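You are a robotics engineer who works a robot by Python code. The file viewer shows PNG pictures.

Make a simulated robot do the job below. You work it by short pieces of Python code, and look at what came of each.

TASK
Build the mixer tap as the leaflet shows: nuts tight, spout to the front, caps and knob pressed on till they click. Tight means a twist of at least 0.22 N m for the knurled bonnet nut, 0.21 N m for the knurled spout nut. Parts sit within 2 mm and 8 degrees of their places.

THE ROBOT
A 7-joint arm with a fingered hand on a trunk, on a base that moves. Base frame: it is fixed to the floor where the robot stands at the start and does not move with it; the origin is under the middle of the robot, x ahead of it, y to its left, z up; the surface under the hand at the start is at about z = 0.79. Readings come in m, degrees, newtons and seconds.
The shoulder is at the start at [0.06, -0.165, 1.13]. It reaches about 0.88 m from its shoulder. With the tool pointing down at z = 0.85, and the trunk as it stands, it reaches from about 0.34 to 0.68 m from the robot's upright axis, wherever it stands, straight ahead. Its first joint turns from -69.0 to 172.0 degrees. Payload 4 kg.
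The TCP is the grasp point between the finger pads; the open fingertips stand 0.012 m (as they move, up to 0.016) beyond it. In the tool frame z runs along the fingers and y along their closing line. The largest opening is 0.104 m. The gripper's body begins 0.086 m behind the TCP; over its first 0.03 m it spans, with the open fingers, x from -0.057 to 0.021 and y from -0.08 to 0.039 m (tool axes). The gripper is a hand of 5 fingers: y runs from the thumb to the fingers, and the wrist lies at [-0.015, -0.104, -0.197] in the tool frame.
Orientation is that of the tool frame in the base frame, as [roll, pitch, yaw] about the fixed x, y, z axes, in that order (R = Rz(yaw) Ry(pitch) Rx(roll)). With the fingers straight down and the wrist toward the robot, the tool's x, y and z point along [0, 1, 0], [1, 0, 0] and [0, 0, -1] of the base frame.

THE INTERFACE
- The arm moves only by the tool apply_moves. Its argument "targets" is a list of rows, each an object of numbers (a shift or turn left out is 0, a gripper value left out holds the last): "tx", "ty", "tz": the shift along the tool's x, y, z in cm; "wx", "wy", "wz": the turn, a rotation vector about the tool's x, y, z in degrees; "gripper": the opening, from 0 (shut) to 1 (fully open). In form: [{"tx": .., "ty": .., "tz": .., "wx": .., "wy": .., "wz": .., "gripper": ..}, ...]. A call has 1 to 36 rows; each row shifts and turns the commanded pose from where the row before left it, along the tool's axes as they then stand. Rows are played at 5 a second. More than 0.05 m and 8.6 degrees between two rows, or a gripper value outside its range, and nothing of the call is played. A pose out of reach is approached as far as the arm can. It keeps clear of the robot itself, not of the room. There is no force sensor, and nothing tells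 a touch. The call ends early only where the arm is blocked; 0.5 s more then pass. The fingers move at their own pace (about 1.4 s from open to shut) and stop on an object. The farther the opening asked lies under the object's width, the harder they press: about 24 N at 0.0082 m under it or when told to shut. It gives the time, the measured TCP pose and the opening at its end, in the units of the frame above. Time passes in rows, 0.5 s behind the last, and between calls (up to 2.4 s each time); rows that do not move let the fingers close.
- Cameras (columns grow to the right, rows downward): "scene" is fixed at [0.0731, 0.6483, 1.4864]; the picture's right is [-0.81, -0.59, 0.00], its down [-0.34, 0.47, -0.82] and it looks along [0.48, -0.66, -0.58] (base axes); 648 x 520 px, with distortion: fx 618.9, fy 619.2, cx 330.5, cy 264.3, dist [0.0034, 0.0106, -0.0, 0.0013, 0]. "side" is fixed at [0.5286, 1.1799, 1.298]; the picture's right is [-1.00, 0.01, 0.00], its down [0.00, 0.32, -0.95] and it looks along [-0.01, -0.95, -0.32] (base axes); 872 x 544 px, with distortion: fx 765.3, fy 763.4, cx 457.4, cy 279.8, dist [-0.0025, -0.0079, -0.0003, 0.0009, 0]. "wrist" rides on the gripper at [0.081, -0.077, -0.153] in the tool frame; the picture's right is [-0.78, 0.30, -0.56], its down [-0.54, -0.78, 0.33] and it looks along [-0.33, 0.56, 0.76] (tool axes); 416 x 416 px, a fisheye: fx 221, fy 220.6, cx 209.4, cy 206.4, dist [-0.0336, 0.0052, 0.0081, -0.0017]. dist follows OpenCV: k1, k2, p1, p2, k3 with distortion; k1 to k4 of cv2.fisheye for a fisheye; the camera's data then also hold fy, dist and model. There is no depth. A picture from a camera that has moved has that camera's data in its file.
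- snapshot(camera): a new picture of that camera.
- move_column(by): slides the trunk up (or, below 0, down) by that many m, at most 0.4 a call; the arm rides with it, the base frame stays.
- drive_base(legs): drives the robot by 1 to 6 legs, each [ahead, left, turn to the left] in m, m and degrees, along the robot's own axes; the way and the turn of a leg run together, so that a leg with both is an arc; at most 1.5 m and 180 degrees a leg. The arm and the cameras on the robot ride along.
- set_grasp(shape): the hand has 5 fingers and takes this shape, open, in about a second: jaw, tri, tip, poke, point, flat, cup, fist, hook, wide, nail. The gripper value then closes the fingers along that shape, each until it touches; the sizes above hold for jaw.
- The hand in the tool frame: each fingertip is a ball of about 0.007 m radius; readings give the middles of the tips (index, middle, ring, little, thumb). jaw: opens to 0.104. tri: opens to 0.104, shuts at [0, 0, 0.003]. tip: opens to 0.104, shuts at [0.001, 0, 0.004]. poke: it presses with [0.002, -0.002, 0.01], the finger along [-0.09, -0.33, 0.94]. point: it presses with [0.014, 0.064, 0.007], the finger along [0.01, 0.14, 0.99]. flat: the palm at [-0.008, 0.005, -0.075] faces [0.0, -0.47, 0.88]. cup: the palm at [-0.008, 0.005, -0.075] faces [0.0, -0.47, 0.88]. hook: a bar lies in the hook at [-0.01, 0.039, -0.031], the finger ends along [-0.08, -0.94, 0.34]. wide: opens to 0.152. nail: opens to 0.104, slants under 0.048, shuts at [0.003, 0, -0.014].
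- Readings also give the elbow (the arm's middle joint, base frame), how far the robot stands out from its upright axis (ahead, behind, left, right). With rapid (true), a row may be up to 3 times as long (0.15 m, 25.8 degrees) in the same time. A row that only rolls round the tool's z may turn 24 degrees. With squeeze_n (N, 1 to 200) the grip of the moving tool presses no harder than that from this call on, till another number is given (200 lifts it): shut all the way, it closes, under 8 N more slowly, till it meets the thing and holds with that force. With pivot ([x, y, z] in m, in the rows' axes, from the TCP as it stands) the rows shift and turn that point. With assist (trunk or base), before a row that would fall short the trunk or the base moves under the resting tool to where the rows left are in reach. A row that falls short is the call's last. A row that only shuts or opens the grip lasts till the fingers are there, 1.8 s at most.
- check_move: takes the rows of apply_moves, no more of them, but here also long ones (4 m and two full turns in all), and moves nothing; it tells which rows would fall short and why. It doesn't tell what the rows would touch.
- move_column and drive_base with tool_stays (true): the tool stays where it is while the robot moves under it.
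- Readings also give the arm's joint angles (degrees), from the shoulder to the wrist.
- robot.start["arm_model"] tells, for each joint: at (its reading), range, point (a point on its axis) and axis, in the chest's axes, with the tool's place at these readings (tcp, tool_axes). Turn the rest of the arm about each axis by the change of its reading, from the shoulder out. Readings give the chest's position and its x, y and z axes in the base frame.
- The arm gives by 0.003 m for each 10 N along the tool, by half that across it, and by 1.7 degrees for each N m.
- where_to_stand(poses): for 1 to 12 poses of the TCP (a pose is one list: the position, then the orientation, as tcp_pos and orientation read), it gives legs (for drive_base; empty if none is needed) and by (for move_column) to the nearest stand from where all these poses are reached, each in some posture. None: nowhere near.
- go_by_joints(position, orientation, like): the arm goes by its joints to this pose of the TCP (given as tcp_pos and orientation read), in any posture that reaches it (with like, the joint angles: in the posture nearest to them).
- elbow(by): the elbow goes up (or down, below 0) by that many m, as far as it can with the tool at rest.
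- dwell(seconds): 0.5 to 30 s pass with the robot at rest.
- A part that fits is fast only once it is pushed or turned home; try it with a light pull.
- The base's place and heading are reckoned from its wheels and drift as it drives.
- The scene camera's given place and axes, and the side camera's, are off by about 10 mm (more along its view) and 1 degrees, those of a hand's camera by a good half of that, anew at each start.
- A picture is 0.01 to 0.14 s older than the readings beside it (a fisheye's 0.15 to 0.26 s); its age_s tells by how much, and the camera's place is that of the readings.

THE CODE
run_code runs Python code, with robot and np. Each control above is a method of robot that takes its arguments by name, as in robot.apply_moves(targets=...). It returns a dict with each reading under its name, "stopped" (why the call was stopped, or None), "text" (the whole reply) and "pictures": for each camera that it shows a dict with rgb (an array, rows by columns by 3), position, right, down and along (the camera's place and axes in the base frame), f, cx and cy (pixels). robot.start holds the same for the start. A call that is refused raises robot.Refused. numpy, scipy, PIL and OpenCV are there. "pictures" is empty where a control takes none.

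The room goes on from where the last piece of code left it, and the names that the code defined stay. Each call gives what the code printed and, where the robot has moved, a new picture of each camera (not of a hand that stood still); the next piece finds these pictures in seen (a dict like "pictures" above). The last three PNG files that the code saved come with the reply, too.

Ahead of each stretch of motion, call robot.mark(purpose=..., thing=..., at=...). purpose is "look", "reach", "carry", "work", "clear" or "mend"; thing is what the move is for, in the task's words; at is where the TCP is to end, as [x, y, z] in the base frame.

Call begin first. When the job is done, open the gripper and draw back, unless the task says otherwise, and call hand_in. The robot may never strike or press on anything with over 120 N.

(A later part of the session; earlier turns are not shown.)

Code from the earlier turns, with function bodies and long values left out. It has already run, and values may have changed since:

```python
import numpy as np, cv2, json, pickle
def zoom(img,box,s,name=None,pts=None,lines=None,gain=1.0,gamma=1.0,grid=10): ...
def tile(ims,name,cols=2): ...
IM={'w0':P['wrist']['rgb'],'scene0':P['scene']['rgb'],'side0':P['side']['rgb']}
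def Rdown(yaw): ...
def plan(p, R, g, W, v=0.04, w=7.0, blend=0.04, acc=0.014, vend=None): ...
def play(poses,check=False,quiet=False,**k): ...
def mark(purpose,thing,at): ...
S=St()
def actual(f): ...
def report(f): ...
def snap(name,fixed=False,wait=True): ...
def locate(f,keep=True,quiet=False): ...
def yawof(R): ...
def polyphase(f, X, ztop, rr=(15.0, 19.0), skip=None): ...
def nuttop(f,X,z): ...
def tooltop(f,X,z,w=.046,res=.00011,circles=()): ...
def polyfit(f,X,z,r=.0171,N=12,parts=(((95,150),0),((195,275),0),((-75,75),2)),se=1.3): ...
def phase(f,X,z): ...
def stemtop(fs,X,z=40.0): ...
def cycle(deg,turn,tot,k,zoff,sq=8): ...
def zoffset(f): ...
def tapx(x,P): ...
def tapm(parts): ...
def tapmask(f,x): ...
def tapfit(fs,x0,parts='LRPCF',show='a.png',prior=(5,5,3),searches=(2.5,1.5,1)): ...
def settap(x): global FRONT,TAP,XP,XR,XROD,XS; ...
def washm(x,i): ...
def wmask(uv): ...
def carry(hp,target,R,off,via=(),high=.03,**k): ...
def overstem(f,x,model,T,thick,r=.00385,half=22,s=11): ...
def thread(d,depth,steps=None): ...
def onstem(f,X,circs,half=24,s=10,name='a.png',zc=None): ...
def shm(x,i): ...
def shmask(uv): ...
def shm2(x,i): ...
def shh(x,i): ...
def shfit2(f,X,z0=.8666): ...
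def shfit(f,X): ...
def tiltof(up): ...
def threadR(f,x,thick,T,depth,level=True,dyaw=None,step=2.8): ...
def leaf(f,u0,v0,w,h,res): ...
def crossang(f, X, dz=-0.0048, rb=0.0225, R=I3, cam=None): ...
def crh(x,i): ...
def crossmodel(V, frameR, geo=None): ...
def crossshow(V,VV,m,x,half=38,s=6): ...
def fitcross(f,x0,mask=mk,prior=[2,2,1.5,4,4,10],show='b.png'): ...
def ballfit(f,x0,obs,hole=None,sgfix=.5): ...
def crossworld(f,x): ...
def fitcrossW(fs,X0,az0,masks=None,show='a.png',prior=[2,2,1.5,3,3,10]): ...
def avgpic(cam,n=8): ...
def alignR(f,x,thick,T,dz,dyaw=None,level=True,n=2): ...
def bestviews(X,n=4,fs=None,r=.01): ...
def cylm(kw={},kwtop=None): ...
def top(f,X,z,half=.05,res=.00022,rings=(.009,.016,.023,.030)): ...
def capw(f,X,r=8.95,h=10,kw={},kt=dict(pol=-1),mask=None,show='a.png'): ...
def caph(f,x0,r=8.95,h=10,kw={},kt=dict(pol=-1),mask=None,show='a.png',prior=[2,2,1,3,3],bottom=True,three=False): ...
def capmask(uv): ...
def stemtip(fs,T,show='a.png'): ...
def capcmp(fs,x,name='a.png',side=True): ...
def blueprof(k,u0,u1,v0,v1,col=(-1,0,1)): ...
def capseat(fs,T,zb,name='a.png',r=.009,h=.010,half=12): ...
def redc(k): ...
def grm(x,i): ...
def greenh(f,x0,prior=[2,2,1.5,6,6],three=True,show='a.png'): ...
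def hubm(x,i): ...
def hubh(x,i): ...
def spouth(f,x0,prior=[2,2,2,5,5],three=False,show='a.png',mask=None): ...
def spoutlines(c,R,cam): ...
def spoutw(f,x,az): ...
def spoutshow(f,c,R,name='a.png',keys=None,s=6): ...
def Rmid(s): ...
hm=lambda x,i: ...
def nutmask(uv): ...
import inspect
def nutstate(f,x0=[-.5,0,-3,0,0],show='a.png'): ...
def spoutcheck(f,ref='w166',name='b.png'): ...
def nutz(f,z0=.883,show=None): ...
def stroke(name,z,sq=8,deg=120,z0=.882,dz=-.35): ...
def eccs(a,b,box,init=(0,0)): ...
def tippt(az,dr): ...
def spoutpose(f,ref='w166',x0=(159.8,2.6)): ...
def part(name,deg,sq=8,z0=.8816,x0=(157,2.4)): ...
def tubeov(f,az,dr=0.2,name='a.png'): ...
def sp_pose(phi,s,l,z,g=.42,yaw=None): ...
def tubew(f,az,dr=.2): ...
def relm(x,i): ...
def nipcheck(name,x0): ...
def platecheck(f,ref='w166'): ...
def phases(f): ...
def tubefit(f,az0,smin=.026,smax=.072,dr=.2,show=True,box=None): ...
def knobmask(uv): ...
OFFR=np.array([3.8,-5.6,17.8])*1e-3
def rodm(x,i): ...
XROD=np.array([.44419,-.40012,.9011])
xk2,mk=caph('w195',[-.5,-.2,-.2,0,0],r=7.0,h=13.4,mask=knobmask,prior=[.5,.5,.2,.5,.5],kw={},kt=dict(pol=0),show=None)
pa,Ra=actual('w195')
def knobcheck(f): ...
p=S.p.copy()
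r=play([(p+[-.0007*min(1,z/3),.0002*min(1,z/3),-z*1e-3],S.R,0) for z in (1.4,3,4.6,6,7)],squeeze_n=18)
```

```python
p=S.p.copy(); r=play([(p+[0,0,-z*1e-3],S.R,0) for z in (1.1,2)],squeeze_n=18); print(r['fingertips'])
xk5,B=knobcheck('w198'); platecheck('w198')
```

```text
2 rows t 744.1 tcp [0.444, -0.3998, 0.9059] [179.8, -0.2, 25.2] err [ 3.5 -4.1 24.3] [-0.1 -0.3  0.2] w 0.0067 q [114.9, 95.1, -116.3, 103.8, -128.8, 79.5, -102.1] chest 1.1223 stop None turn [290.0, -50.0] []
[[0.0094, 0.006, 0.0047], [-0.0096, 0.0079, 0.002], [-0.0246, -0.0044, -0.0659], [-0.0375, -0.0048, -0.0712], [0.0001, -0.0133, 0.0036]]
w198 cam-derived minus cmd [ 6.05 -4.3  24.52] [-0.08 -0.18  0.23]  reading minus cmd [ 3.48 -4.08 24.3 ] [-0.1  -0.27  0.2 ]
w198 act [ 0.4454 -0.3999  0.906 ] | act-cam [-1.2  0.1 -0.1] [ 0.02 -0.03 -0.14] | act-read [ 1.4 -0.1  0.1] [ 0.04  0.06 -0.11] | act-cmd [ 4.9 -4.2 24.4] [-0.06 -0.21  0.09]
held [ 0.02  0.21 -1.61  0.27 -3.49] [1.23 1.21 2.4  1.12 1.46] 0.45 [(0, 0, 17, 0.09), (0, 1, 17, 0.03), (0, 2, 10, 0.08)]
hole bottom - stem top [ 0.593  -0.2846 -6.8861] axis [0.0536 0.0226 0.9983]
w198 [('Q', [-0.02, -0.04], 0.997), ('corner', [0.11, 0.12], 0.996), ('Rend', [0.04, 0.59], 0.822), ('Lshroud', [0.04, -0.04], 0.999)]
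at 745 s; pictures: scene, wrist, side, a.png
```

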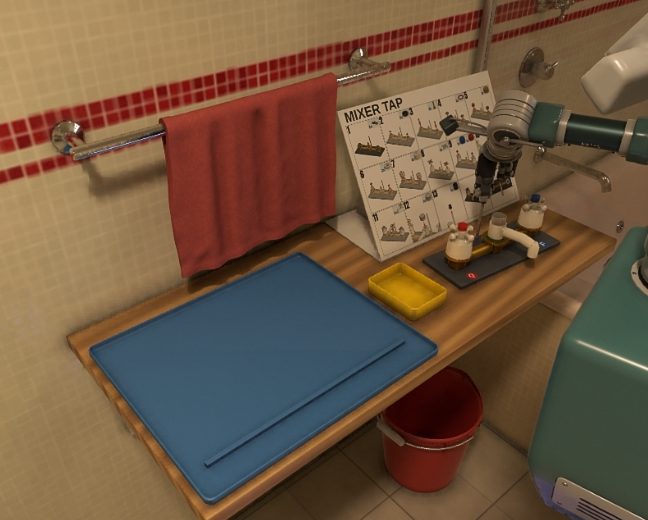

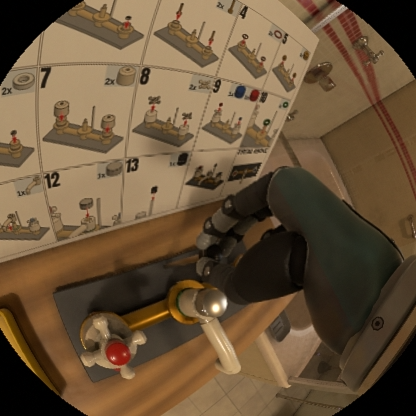

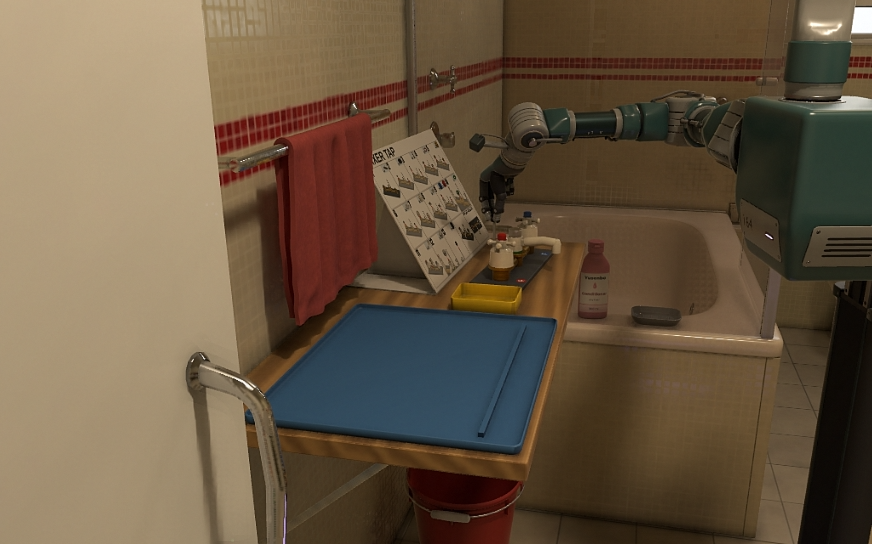

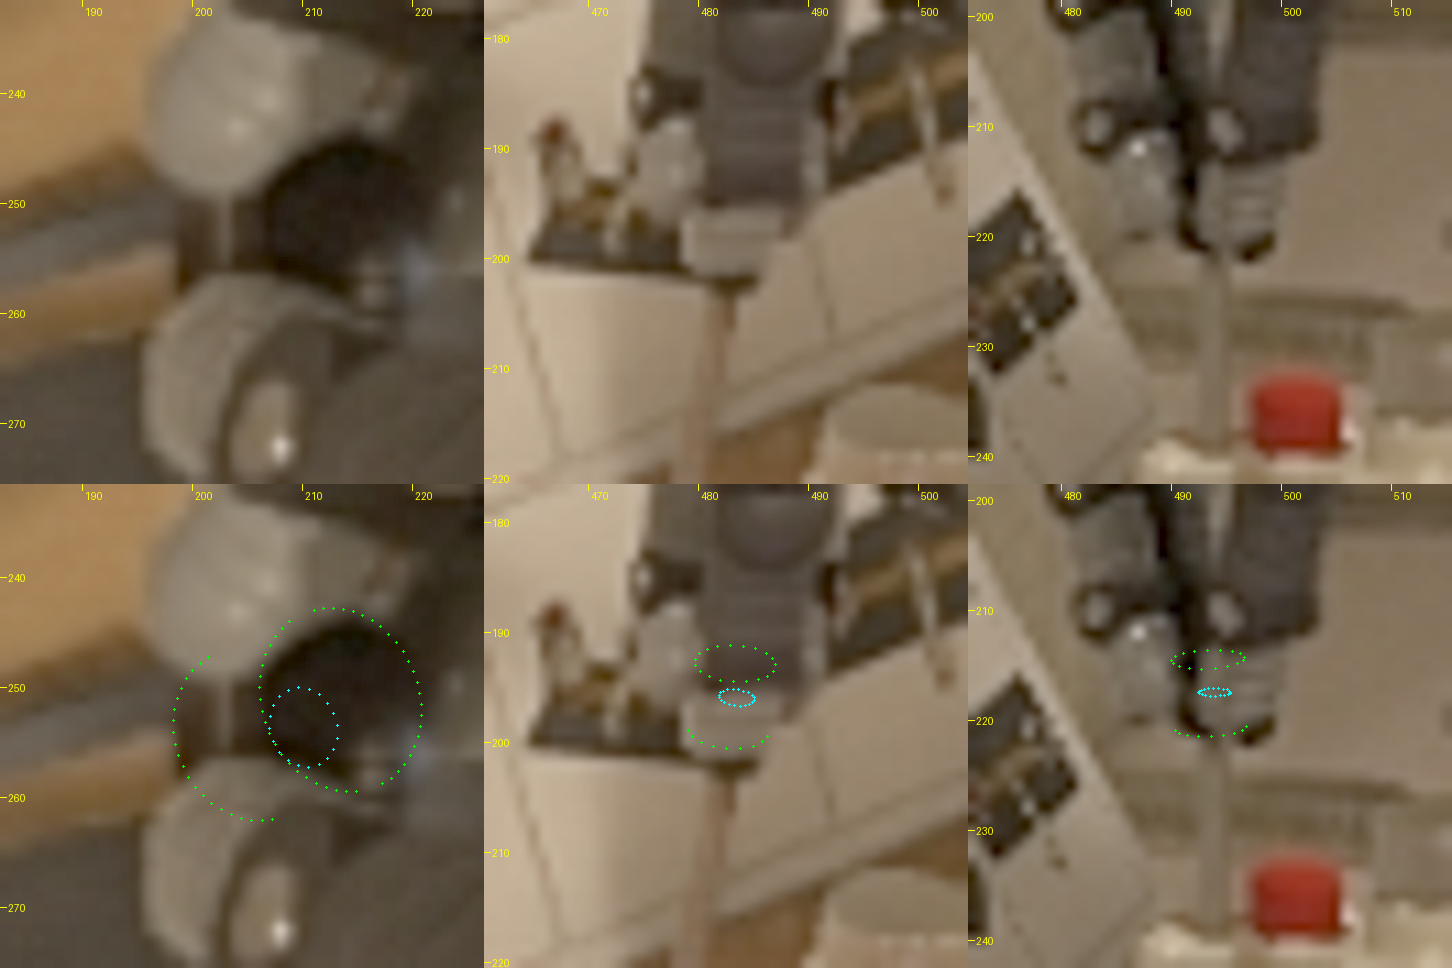

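```python
p=S.p.copy(); r=play([(p+[0,0,z*1e-3],S.R,0) for z in (2,4.2,6,7.6,8.8)],squeeze_n=5); print(r['fingertips'])
snap('w199',True); locate('w199',quiet=True); report('w199')
x,m=caph('w199',[-.5,-.3,1,0,0],r=7.0,h=13.4,mask=knobmask,prior=[.5,.5,1.5,.7,.7],kw={},kt=dict(pol=0),show=None)
capseat(['w198','w199','sidew198','sidew199'],XROD,.8939,r=.007,h=.0134)
```

```text
5 rows t 746.1 tcp [0.4463, -0.4012, 0.9086] [-179.9, 0.1, 25.1] err [ 5.8 -5.5 18.2] [0.  0.1 0.1] w 0.0058 q [115.0, 95.1, -115.7, 103.9, -128.4, 80.3, -102.7] chest 1.1242 stop None turn [290.0, -50.0] []
[[0.0085, 0.007, 0.0043], [-0.0091, 0.0098, 0.0044], [-0.025, -0.0047, -0.065], [-0.0375, -0.0048, -0.0712], [-0.0005, -0.0152, 0.0028]]
w199 cam-derived minus cmd [ 5.23 -5.68 18.6 ] [0.1  0.11 0.15]  reading minus cmd [ 5.78 -5.48 18.4 ] [0.09 0.04 0.1 ]
w199 act [ 0.4456 -0.4008  0.9085] | act-cam [-0.1  0.6 -0.5] [-0.02  0.04 -0.07] | act-read [-0.7  0.4 -0.3] [-0.01  0.12 -0.01] | act-cmd [ 5.1 -5.1 18.1] [0.08 0.16 0.09]
held [-0.3  -0.76  1.69  0.02  0.2 ] [0.61 0.56 1.19 0.9  0.91] 0.39 [(0, 0, 14, 0.09), (0, 1, 9, 0.08), (0, 2, 11, 0.08)]
at 747 s; pictures: scene, wrist, side, a.png
```

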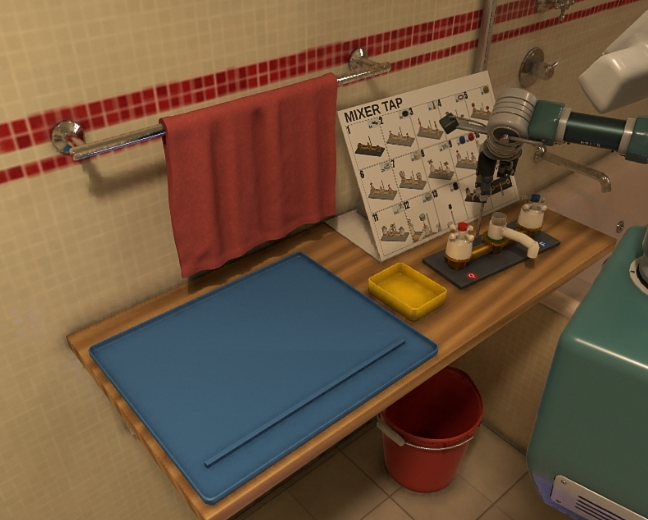

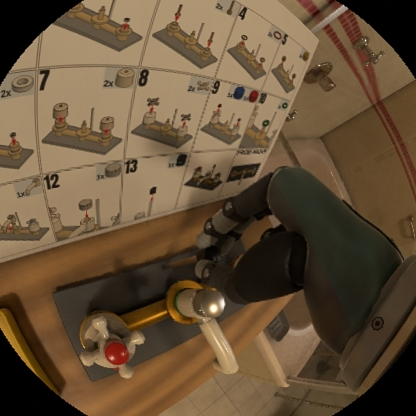

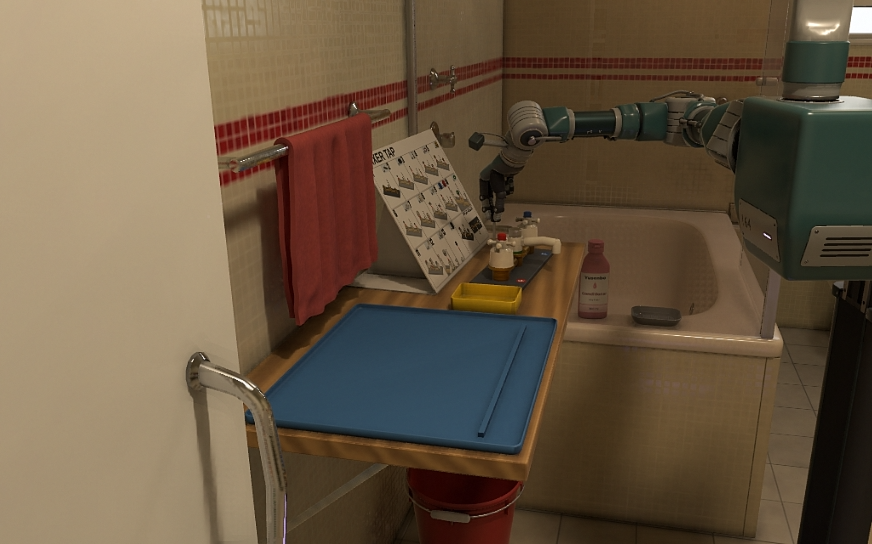

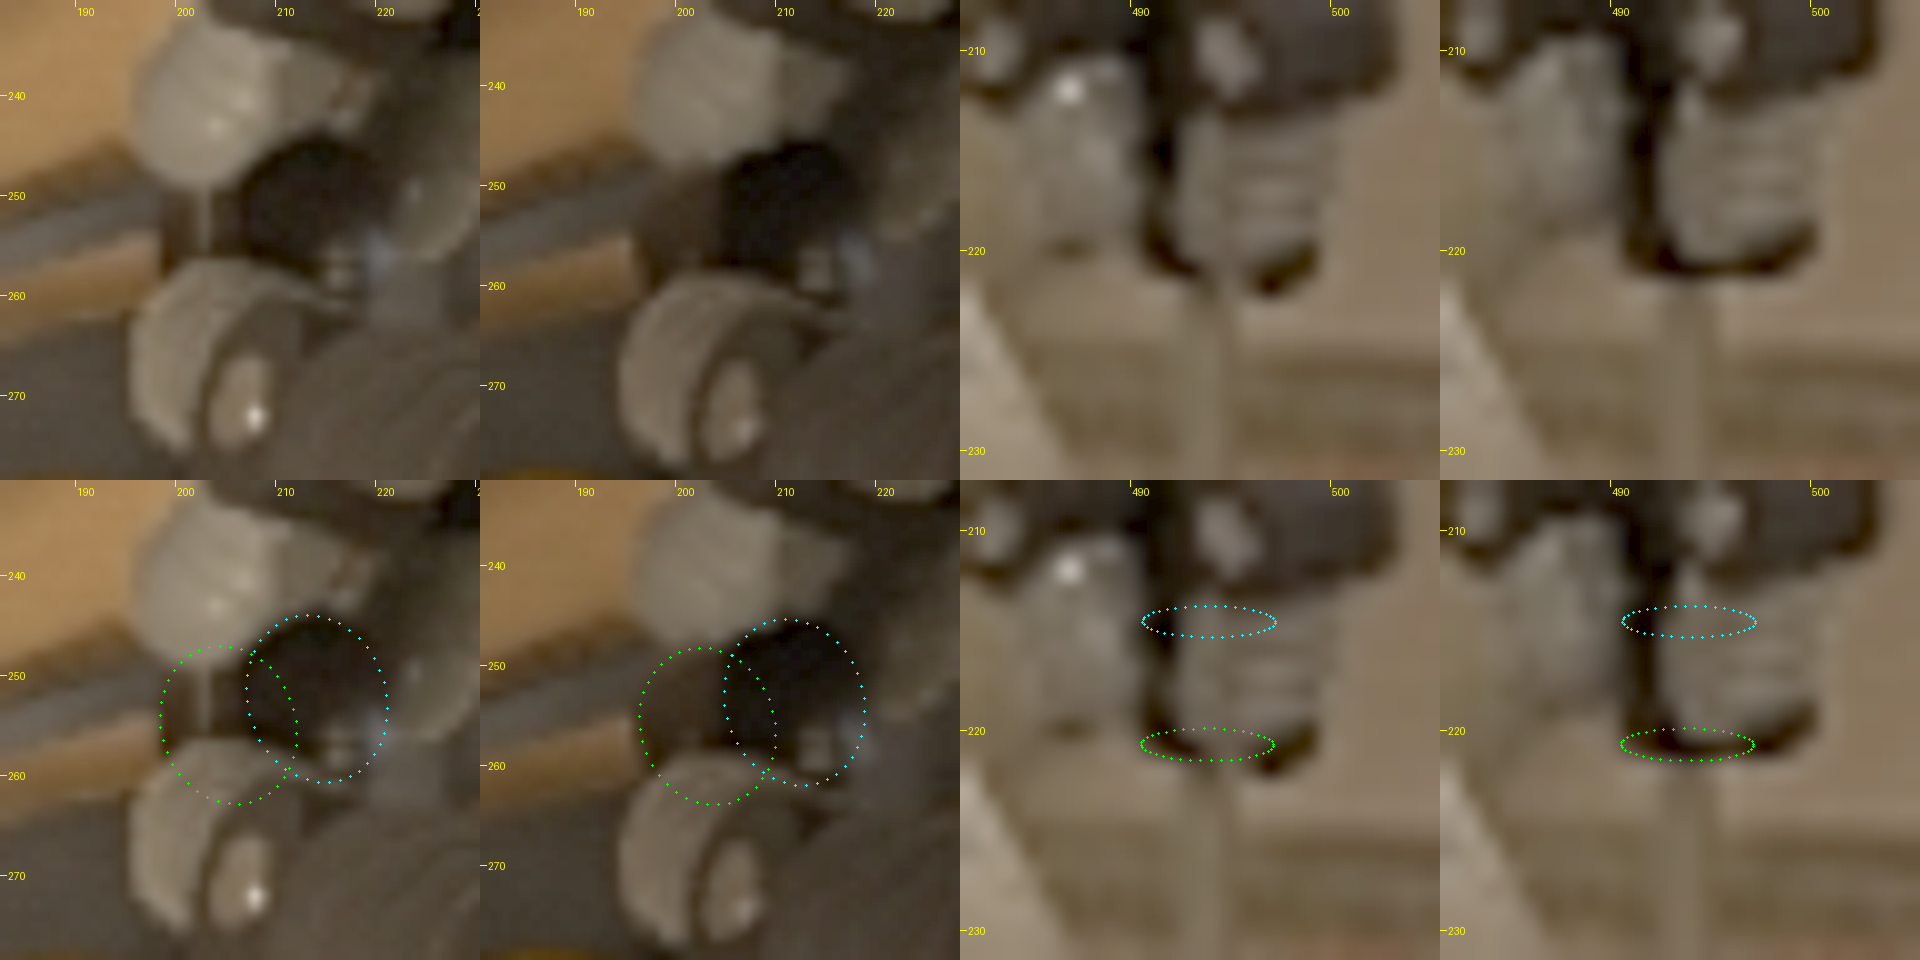

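```python
p=S.p.copy(); end=np.array([.365,-.335,.995])
W=[(p+[0,0,.035],S.R,.4),(end,Rdown(25),1.0)]
Pk=[(p,S.R,.25)]+plan(p,S.R,.25,W); 
for q,R,g in Pk: print(q.round(3),round(g,2))
play(Pk,check=True)
mark('clear','knob',end+OFFR)
r=play(Pk); print(r['text'])
snap('w200',True); locate('w200'); report('w200'); platecheck('w200'); spoutpose('w200',x0=(163,1))
capseat(['w200','scenew200','sidew200'],XROD,.8939,r=.007,h=.0134)
tile([zoom(IM['scenew200'],(415,170,570,295),8,gamma=.7),zoom(IM['sidew200'],(465,195,580,295),8,gamma=.7)],'b.png',1)
```

```text
[ 0.441 -0.396  0.89 ] 0.25
[ 0.441 -0.396  0.898] 0.28
[ 0.44  -0.395  0.917] 0.37
[ 0.425 -0.383  0.94 ] 0.52
[ 0.403 -0.365  0.96 ] 0.7
[ 0.382 -0.349  0.979] 0.86
[ 0.37  -0.339  0.991] 0.96
[ 0.365 -0.335  0.995] 1.0
check: every row is in reach
fingertips at the last pose, as now bent (base frame): [[0.38, -0.343, 1.009], [0.366, -0.352, 1.01], [0.344, -0.346, 1.079], [0.333, -0.351, 1.084], [0.362, -0.326, 1.011]]
8 rows t 749.5 tcp [0.3697, -0.3413, 1.0128] [179.9, -0.1, 25.0] err [ 4.7 -6.3 17.8] [-0.  -0.1 -0. ] w 0.094 q [126.7, 103.4, -103.5, 122.5, -123.6, 106.0, -107.5] chest 1.124 stop None turn [20.0, -50.0] []
t: 749.5
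tcp_pos: [0.3697, -0.3413, 1.0128]
orientation: [179.9, -0.1, 25.0]
width: 0.094
shape: tri
fingertips: [[0.0087, 0.0541, 0.0034], [-0.0091, 0.0527, 0.0051], [-0.0254, -0.0071, -0.0548], [-0.0356, -0.0077, -0.0622], [0.0005, -0.0544, 0.0028]]
joint angles: [126.7, 103.4, -103.5, 122.5, -123.6, 106.0, -107.5]
elbow: [0.0293, -0.3347, 1.0852]
joints allow a turn about the tool's z of: [20.0, -50.0]
trunk travel left (down, up): [-0.621, 0.289]
robot x, y, heading: [0.0167, 0.1644, -0.1]
stands out: [0.397, 0.24, 0.24, 0.581]
chest position: [0.0152, 0.1607, 1.124]
chest axes: [[1.0, -0.0019, -0.0007], [0.0019, 1.0, 0.0041], [0.0007, -0.0041, 1.0]]
w200 cam-derived minus cmd [ 5.6  -5.25 18.49] [0.04 0.09 0.15]  reading minus cmd [ 4.9 -6.6 18.1] [ 0.04 -0.09  0.  ]
w200 marks 128 rms 0.058 dp [-0.93  0.29  0.3  -0.01  0.01 -0.08]
w200 act [ 0.3693 -0.3406  1.0136] | act-cam [-1.3 -0.4  0.1] [-0.01  0.01 -0.08] | act-read [-0.6  1.   0.5] [-0.01  0.19  0.07] | act-cmd [ 4.3 -5.6 18.6] [0.03 0.1  0.07]
w200 [('Q', [0.0, 0.01], 0.998), ('corner', [0.08, 0.11], 0.997), ('Rend', [0.09, 0.57], 0.833), ('Lshroud', [-0.0, 0.0], 0.999)]
w200 scene [ 2.08 -1.76] 0.966 side [ 0.86 -1.7 ] 0.957 az, droop [163.67   1.49] res [ 0.09 -0.09 -0.4   0.14]
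at 750 s; pictures: scene, wrist, side, a.png, b.png
```

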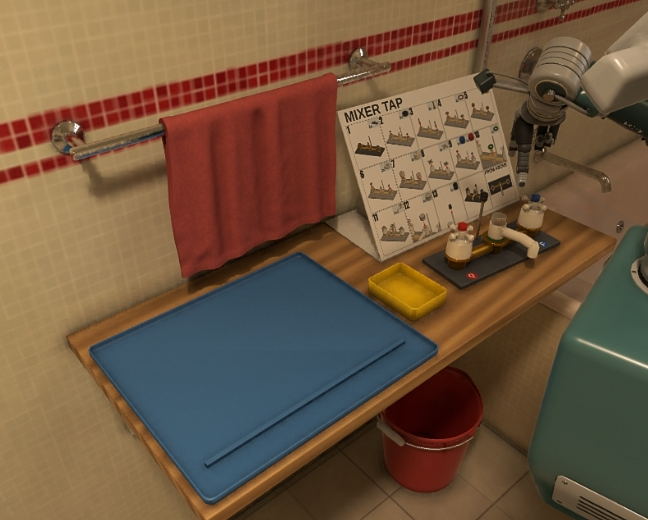

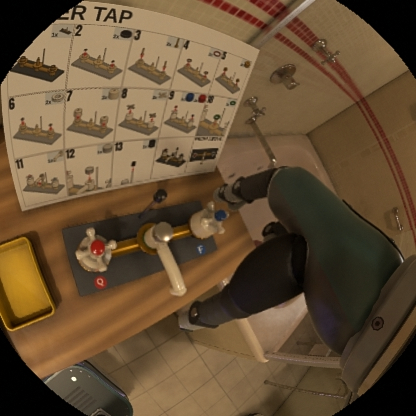

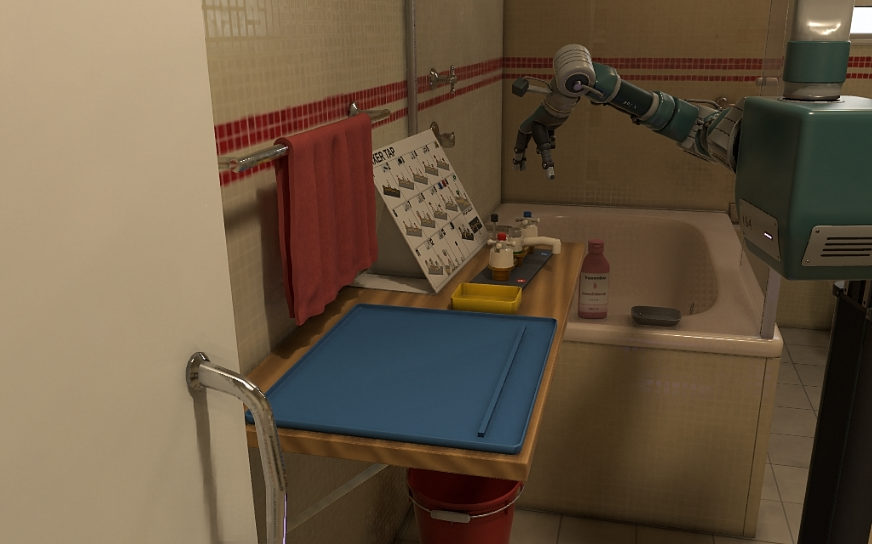

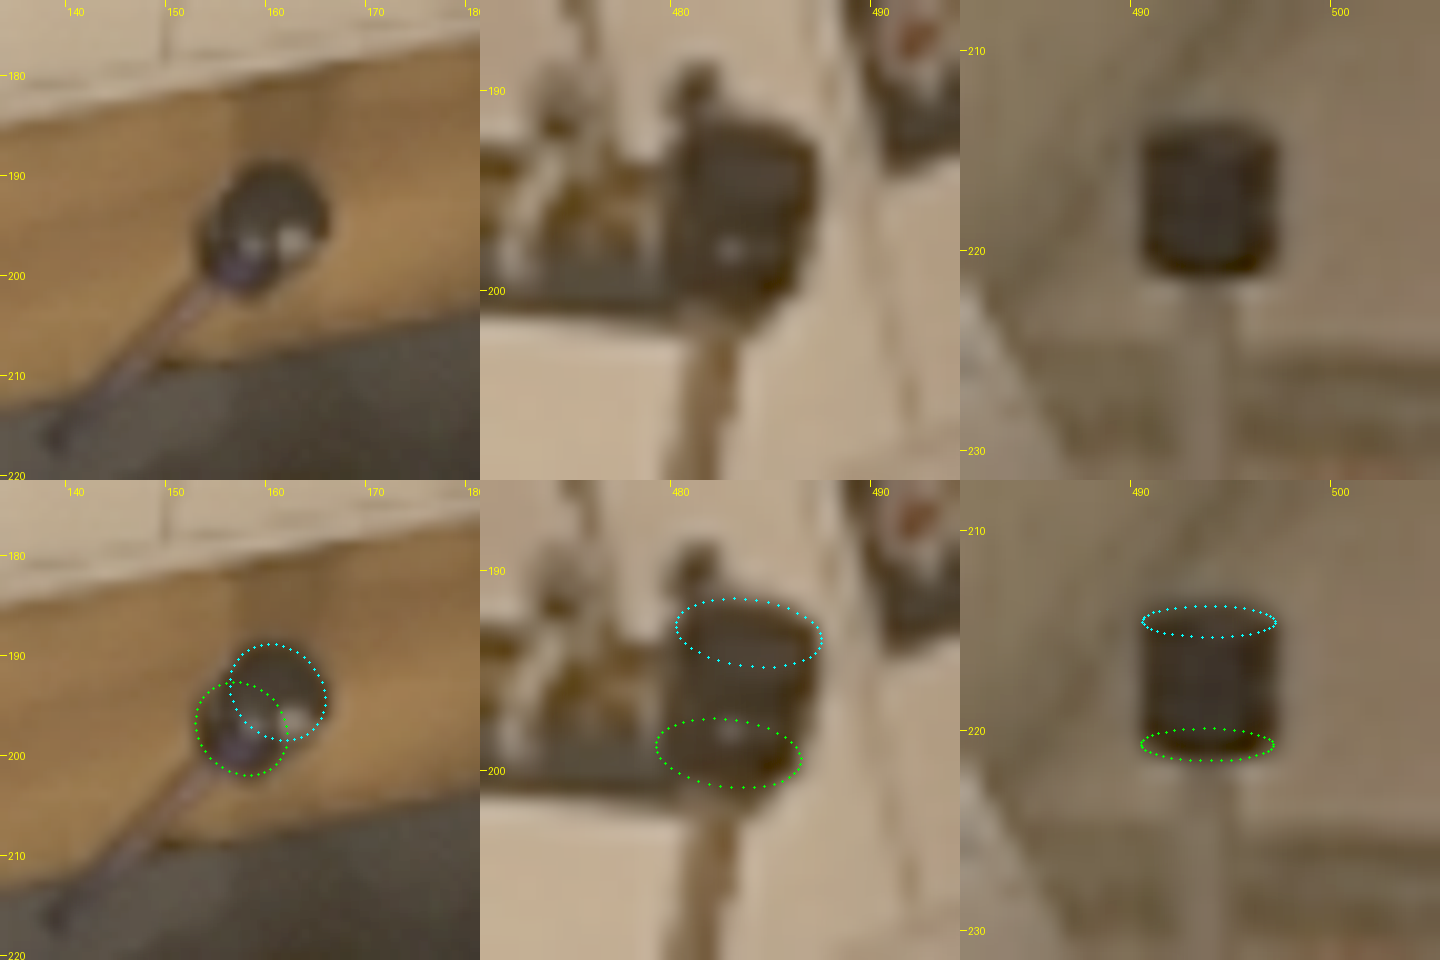

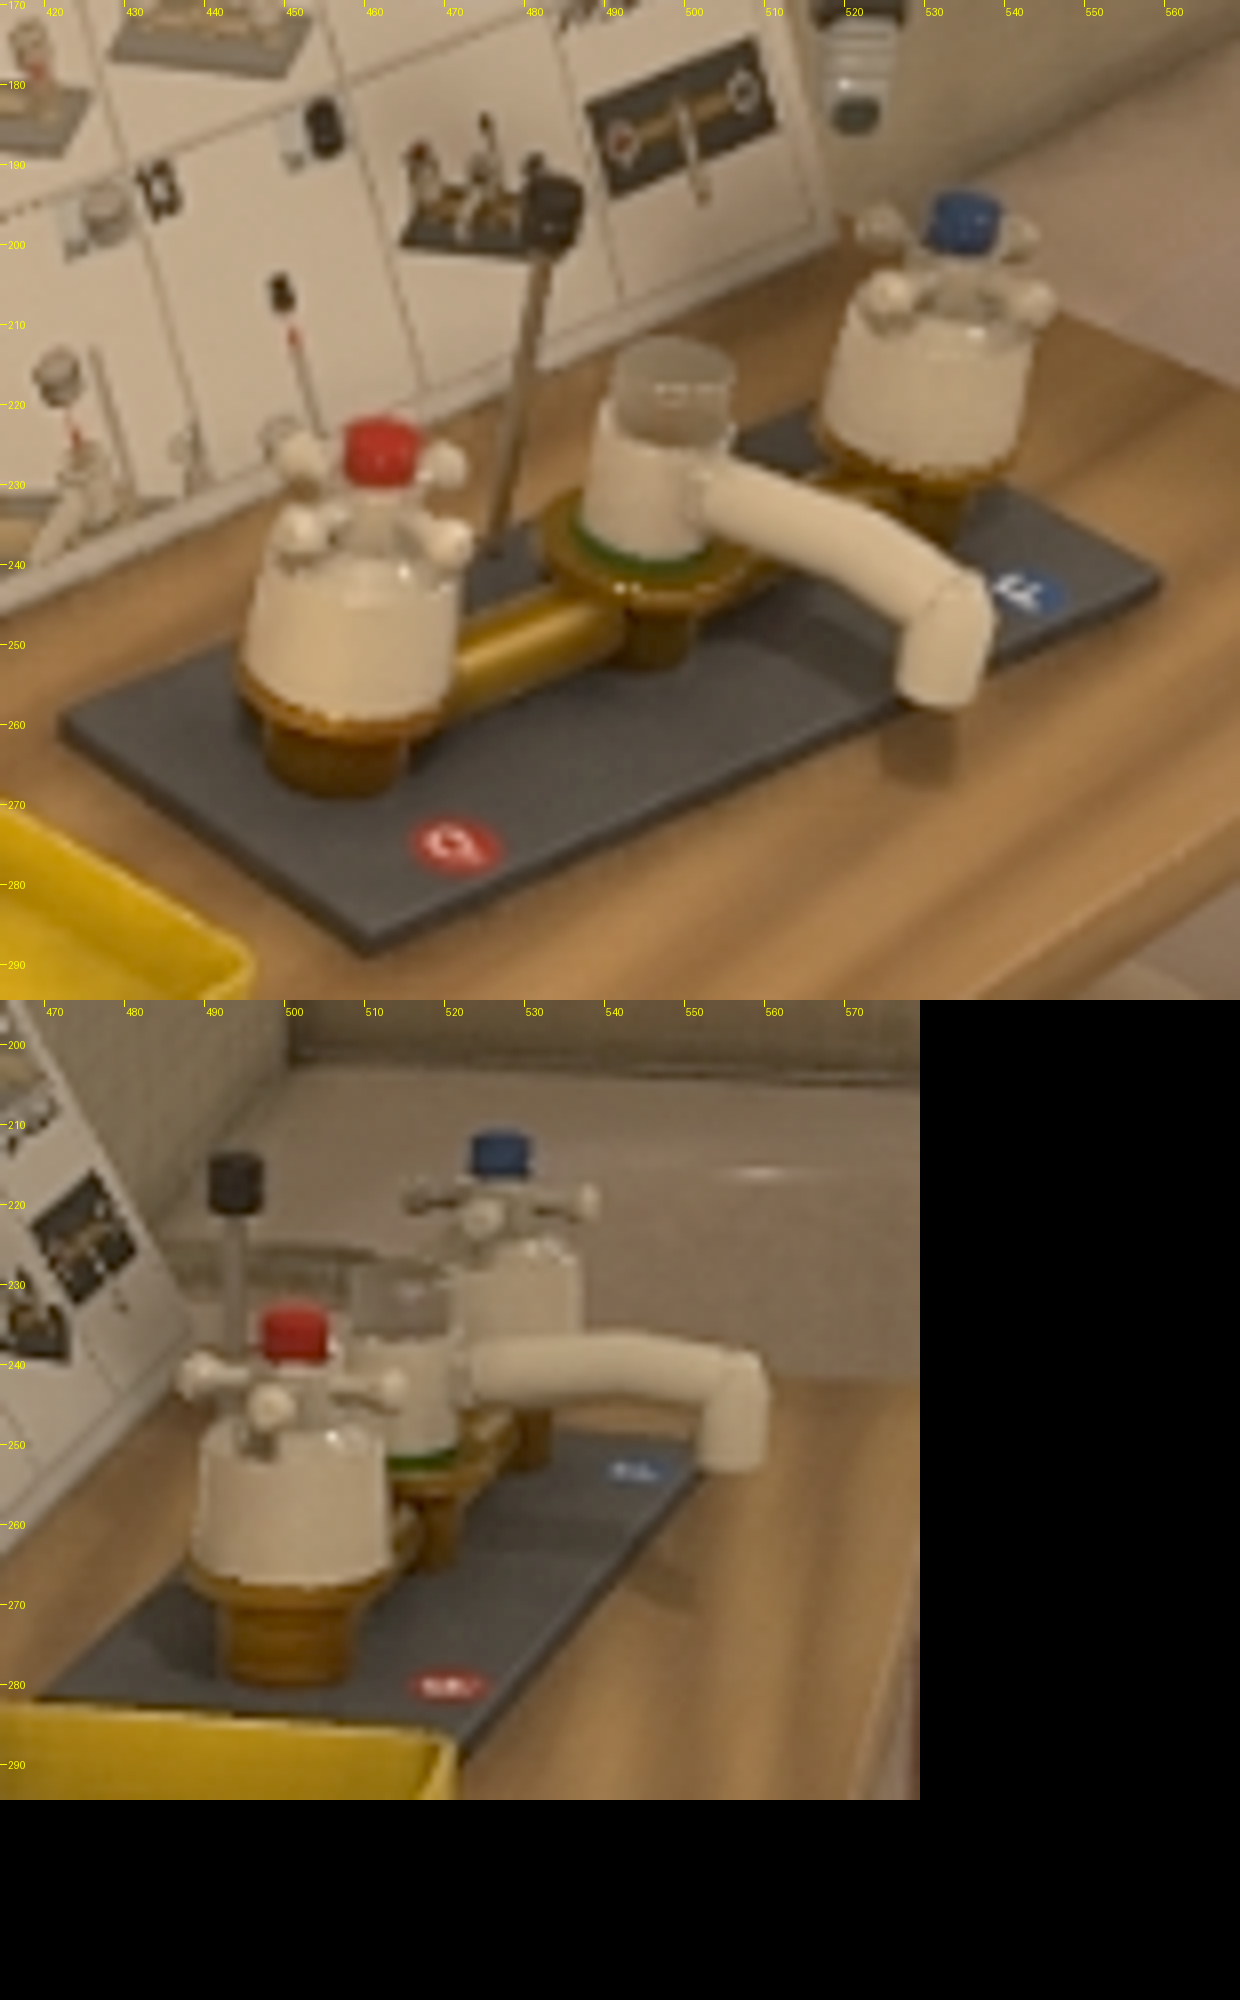

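```python
x,im=tubefit('w200',162)
for f in ['w191','w200']:
    xx,_=nutz(f,.8802); print(f,'phase',np.round(polyfit(f,np.r_[xx[:2]*1e-3,0],xx[2],r=.01365,parts=(((95,265),0),((-75,75),0))),2))
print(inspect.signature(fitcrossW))
try:
    print(fitcrossW(['w200','w191','w186','w194'],np.array([.4350,-.2900,.8837]),72))
    print(fitcrossW(['w200','w191','w183','w181'],np.array([.3661,-.4782,.8837]),70))
except Exception as e: print('cross',e)
s0=robot.start['pictures']
tile([s0['scene']['rgb'],IM['scenew200']] if False else [zoom(s0['scene']['rgb'],(0,0,647,519),1),zoom(IM['scenew200'],(0,0,647,519),1),zoom(s0['side']['rgb'],(180,20,827,539),1),zoom(IM['sidew200'],(180,20,827,539),1)],'b.png',2)
zoom(IM['w200'],(50,125,250,310),6,'c.png',gamma=.7);
```

```text
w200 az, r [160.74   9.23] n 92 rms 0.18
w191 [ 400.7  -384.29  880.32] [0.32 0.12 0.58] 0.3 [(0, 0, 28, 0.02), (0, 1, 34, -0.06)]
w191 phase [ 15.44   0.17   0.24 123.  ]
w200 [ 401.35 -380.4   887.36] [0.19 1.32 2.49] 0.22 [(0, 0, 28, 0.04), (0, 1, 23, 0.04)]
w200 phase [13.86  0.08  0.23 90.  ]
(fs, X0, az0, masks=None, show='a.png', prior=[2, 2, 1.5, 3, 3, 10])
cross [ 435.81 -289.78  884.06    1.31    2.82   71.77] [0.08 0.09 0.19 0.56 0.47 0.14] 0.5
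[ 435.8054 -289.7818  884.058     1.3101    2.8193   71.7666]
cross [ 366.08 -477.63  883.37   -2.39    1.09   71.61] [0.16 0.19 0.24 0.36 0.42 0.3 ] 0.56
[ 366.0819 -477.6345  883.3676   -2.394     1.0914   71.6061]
at 750 s; pictures: a.png, b.png, c.png
```

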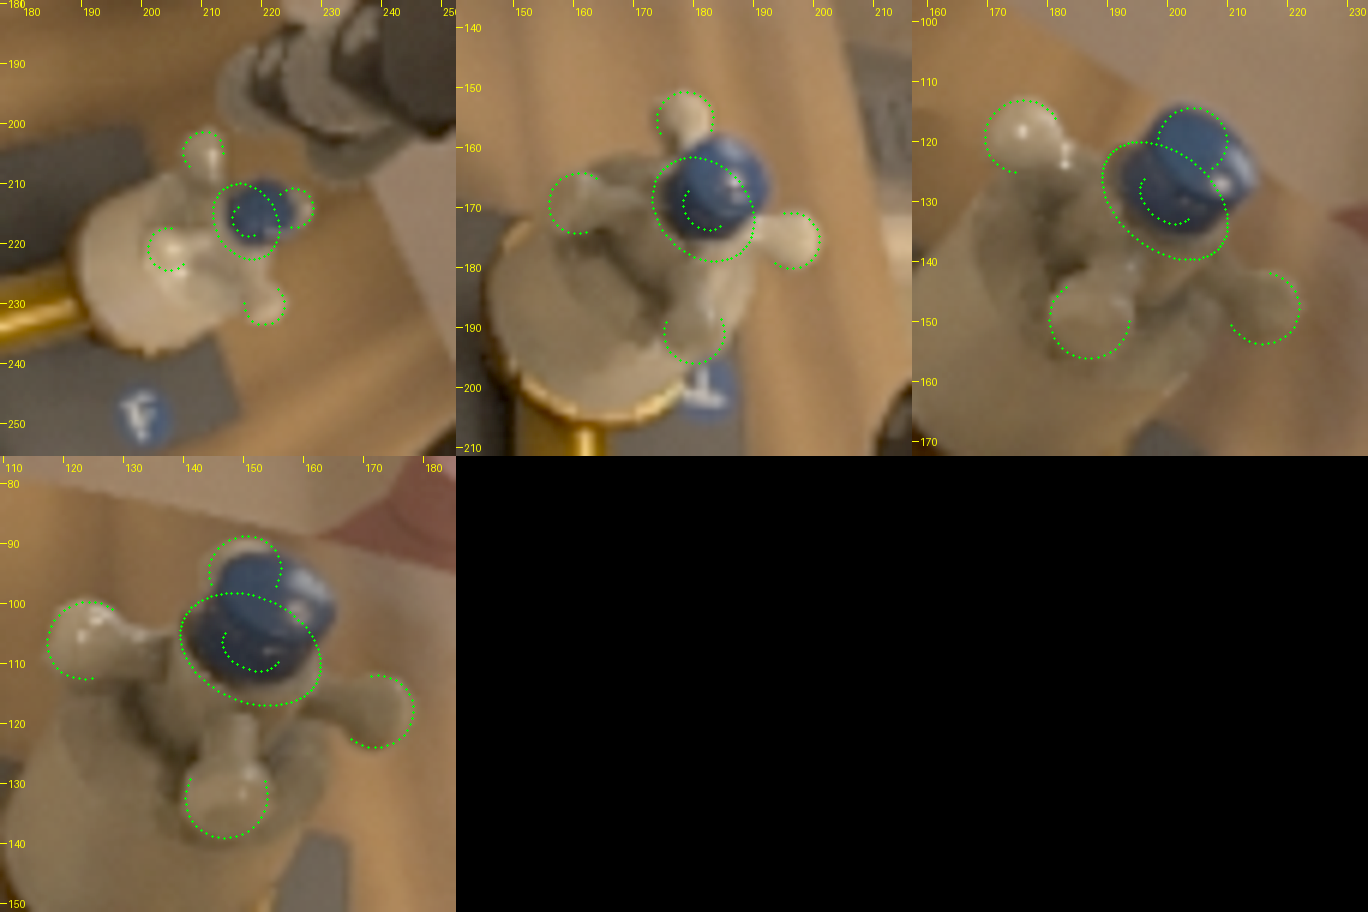

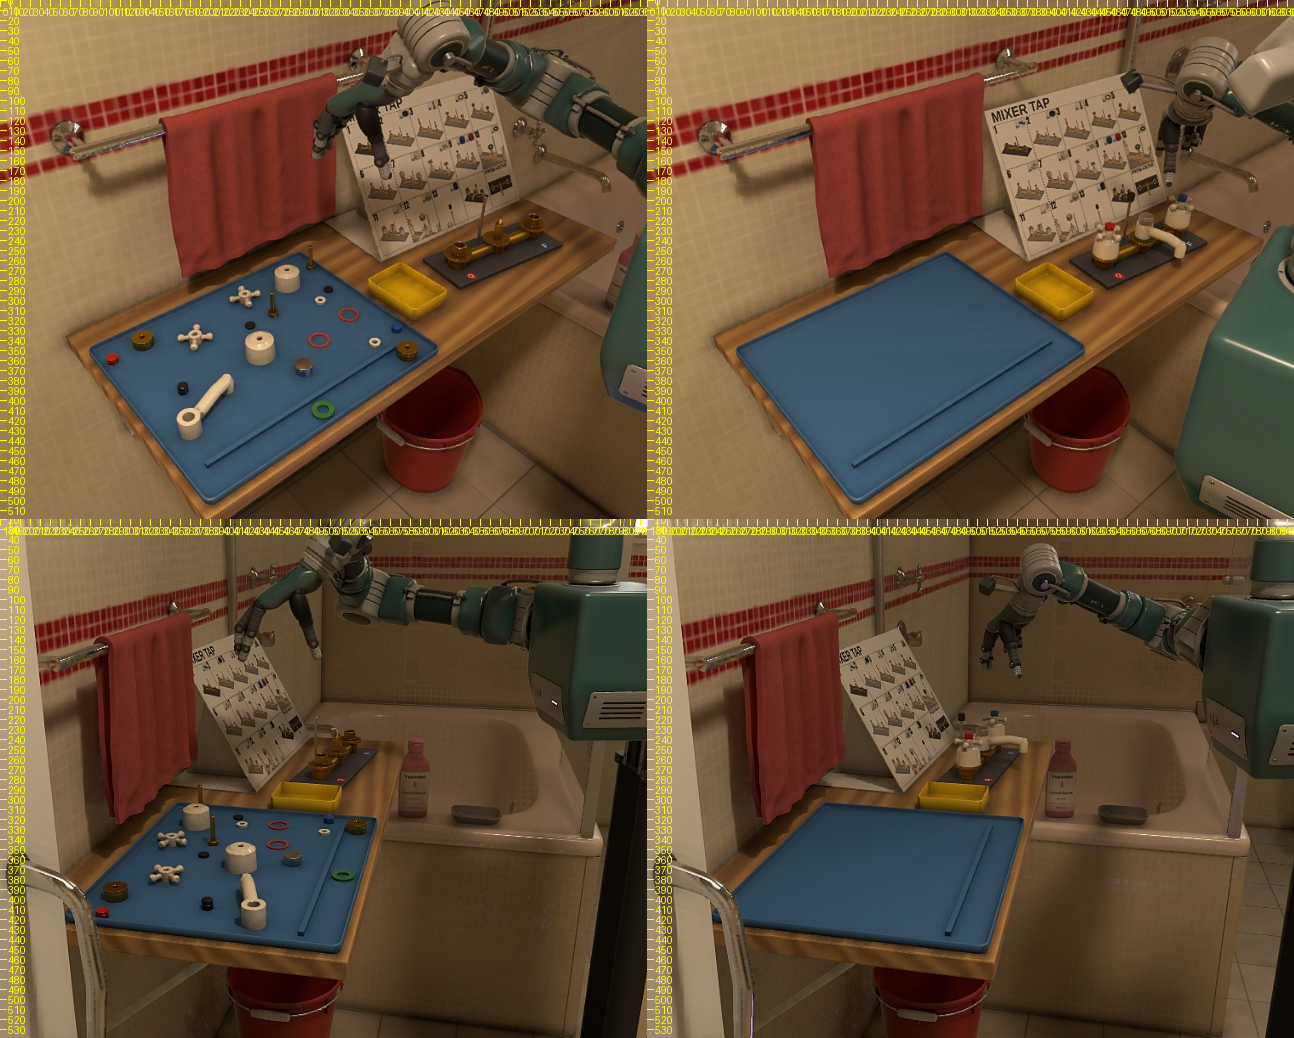

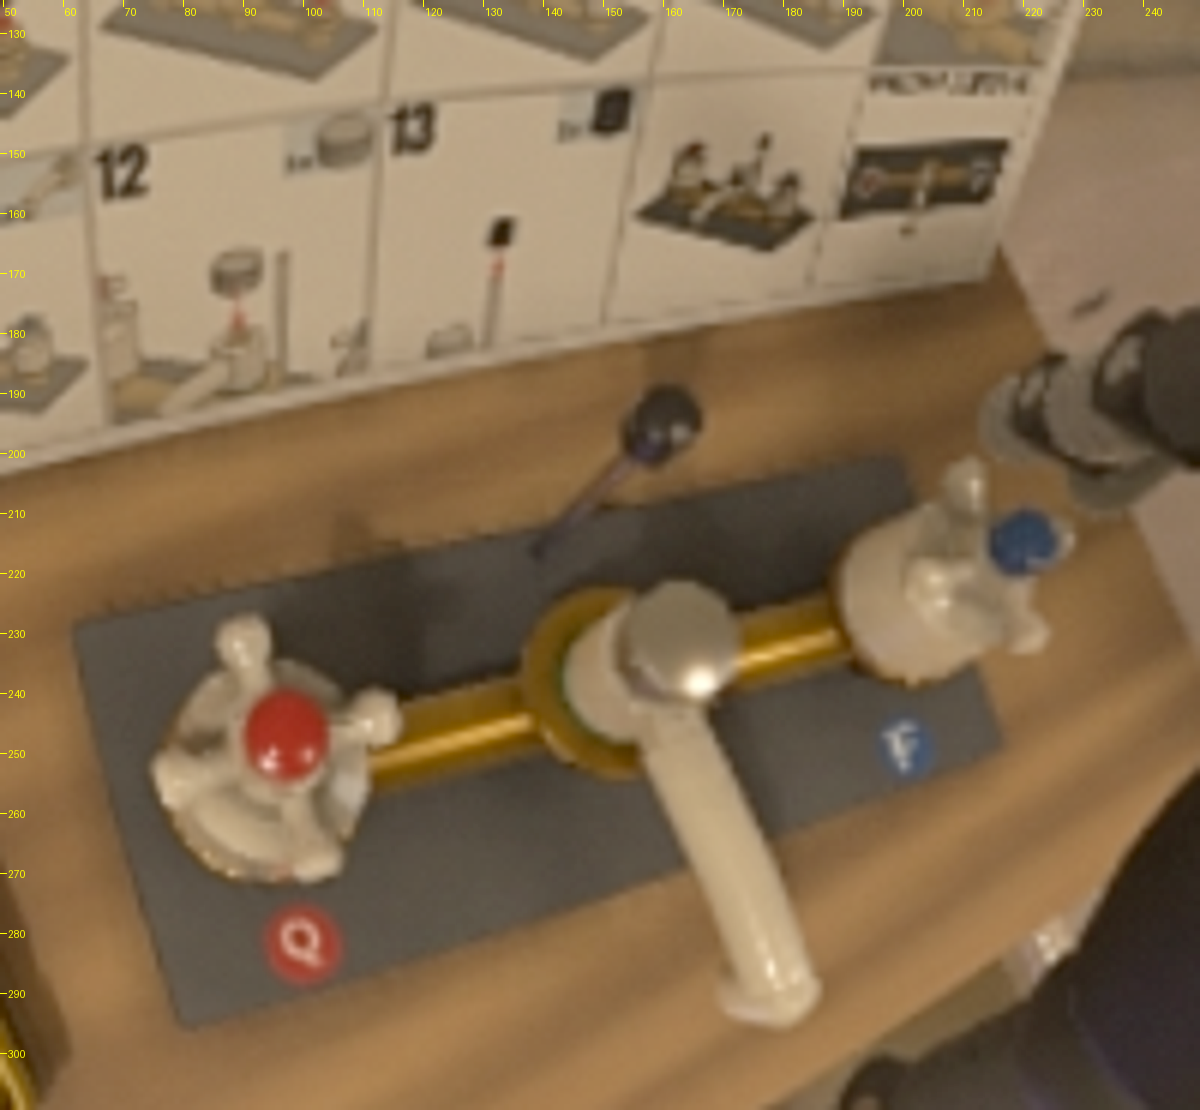

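Request:
hand_in()

```text
Handed in.
```

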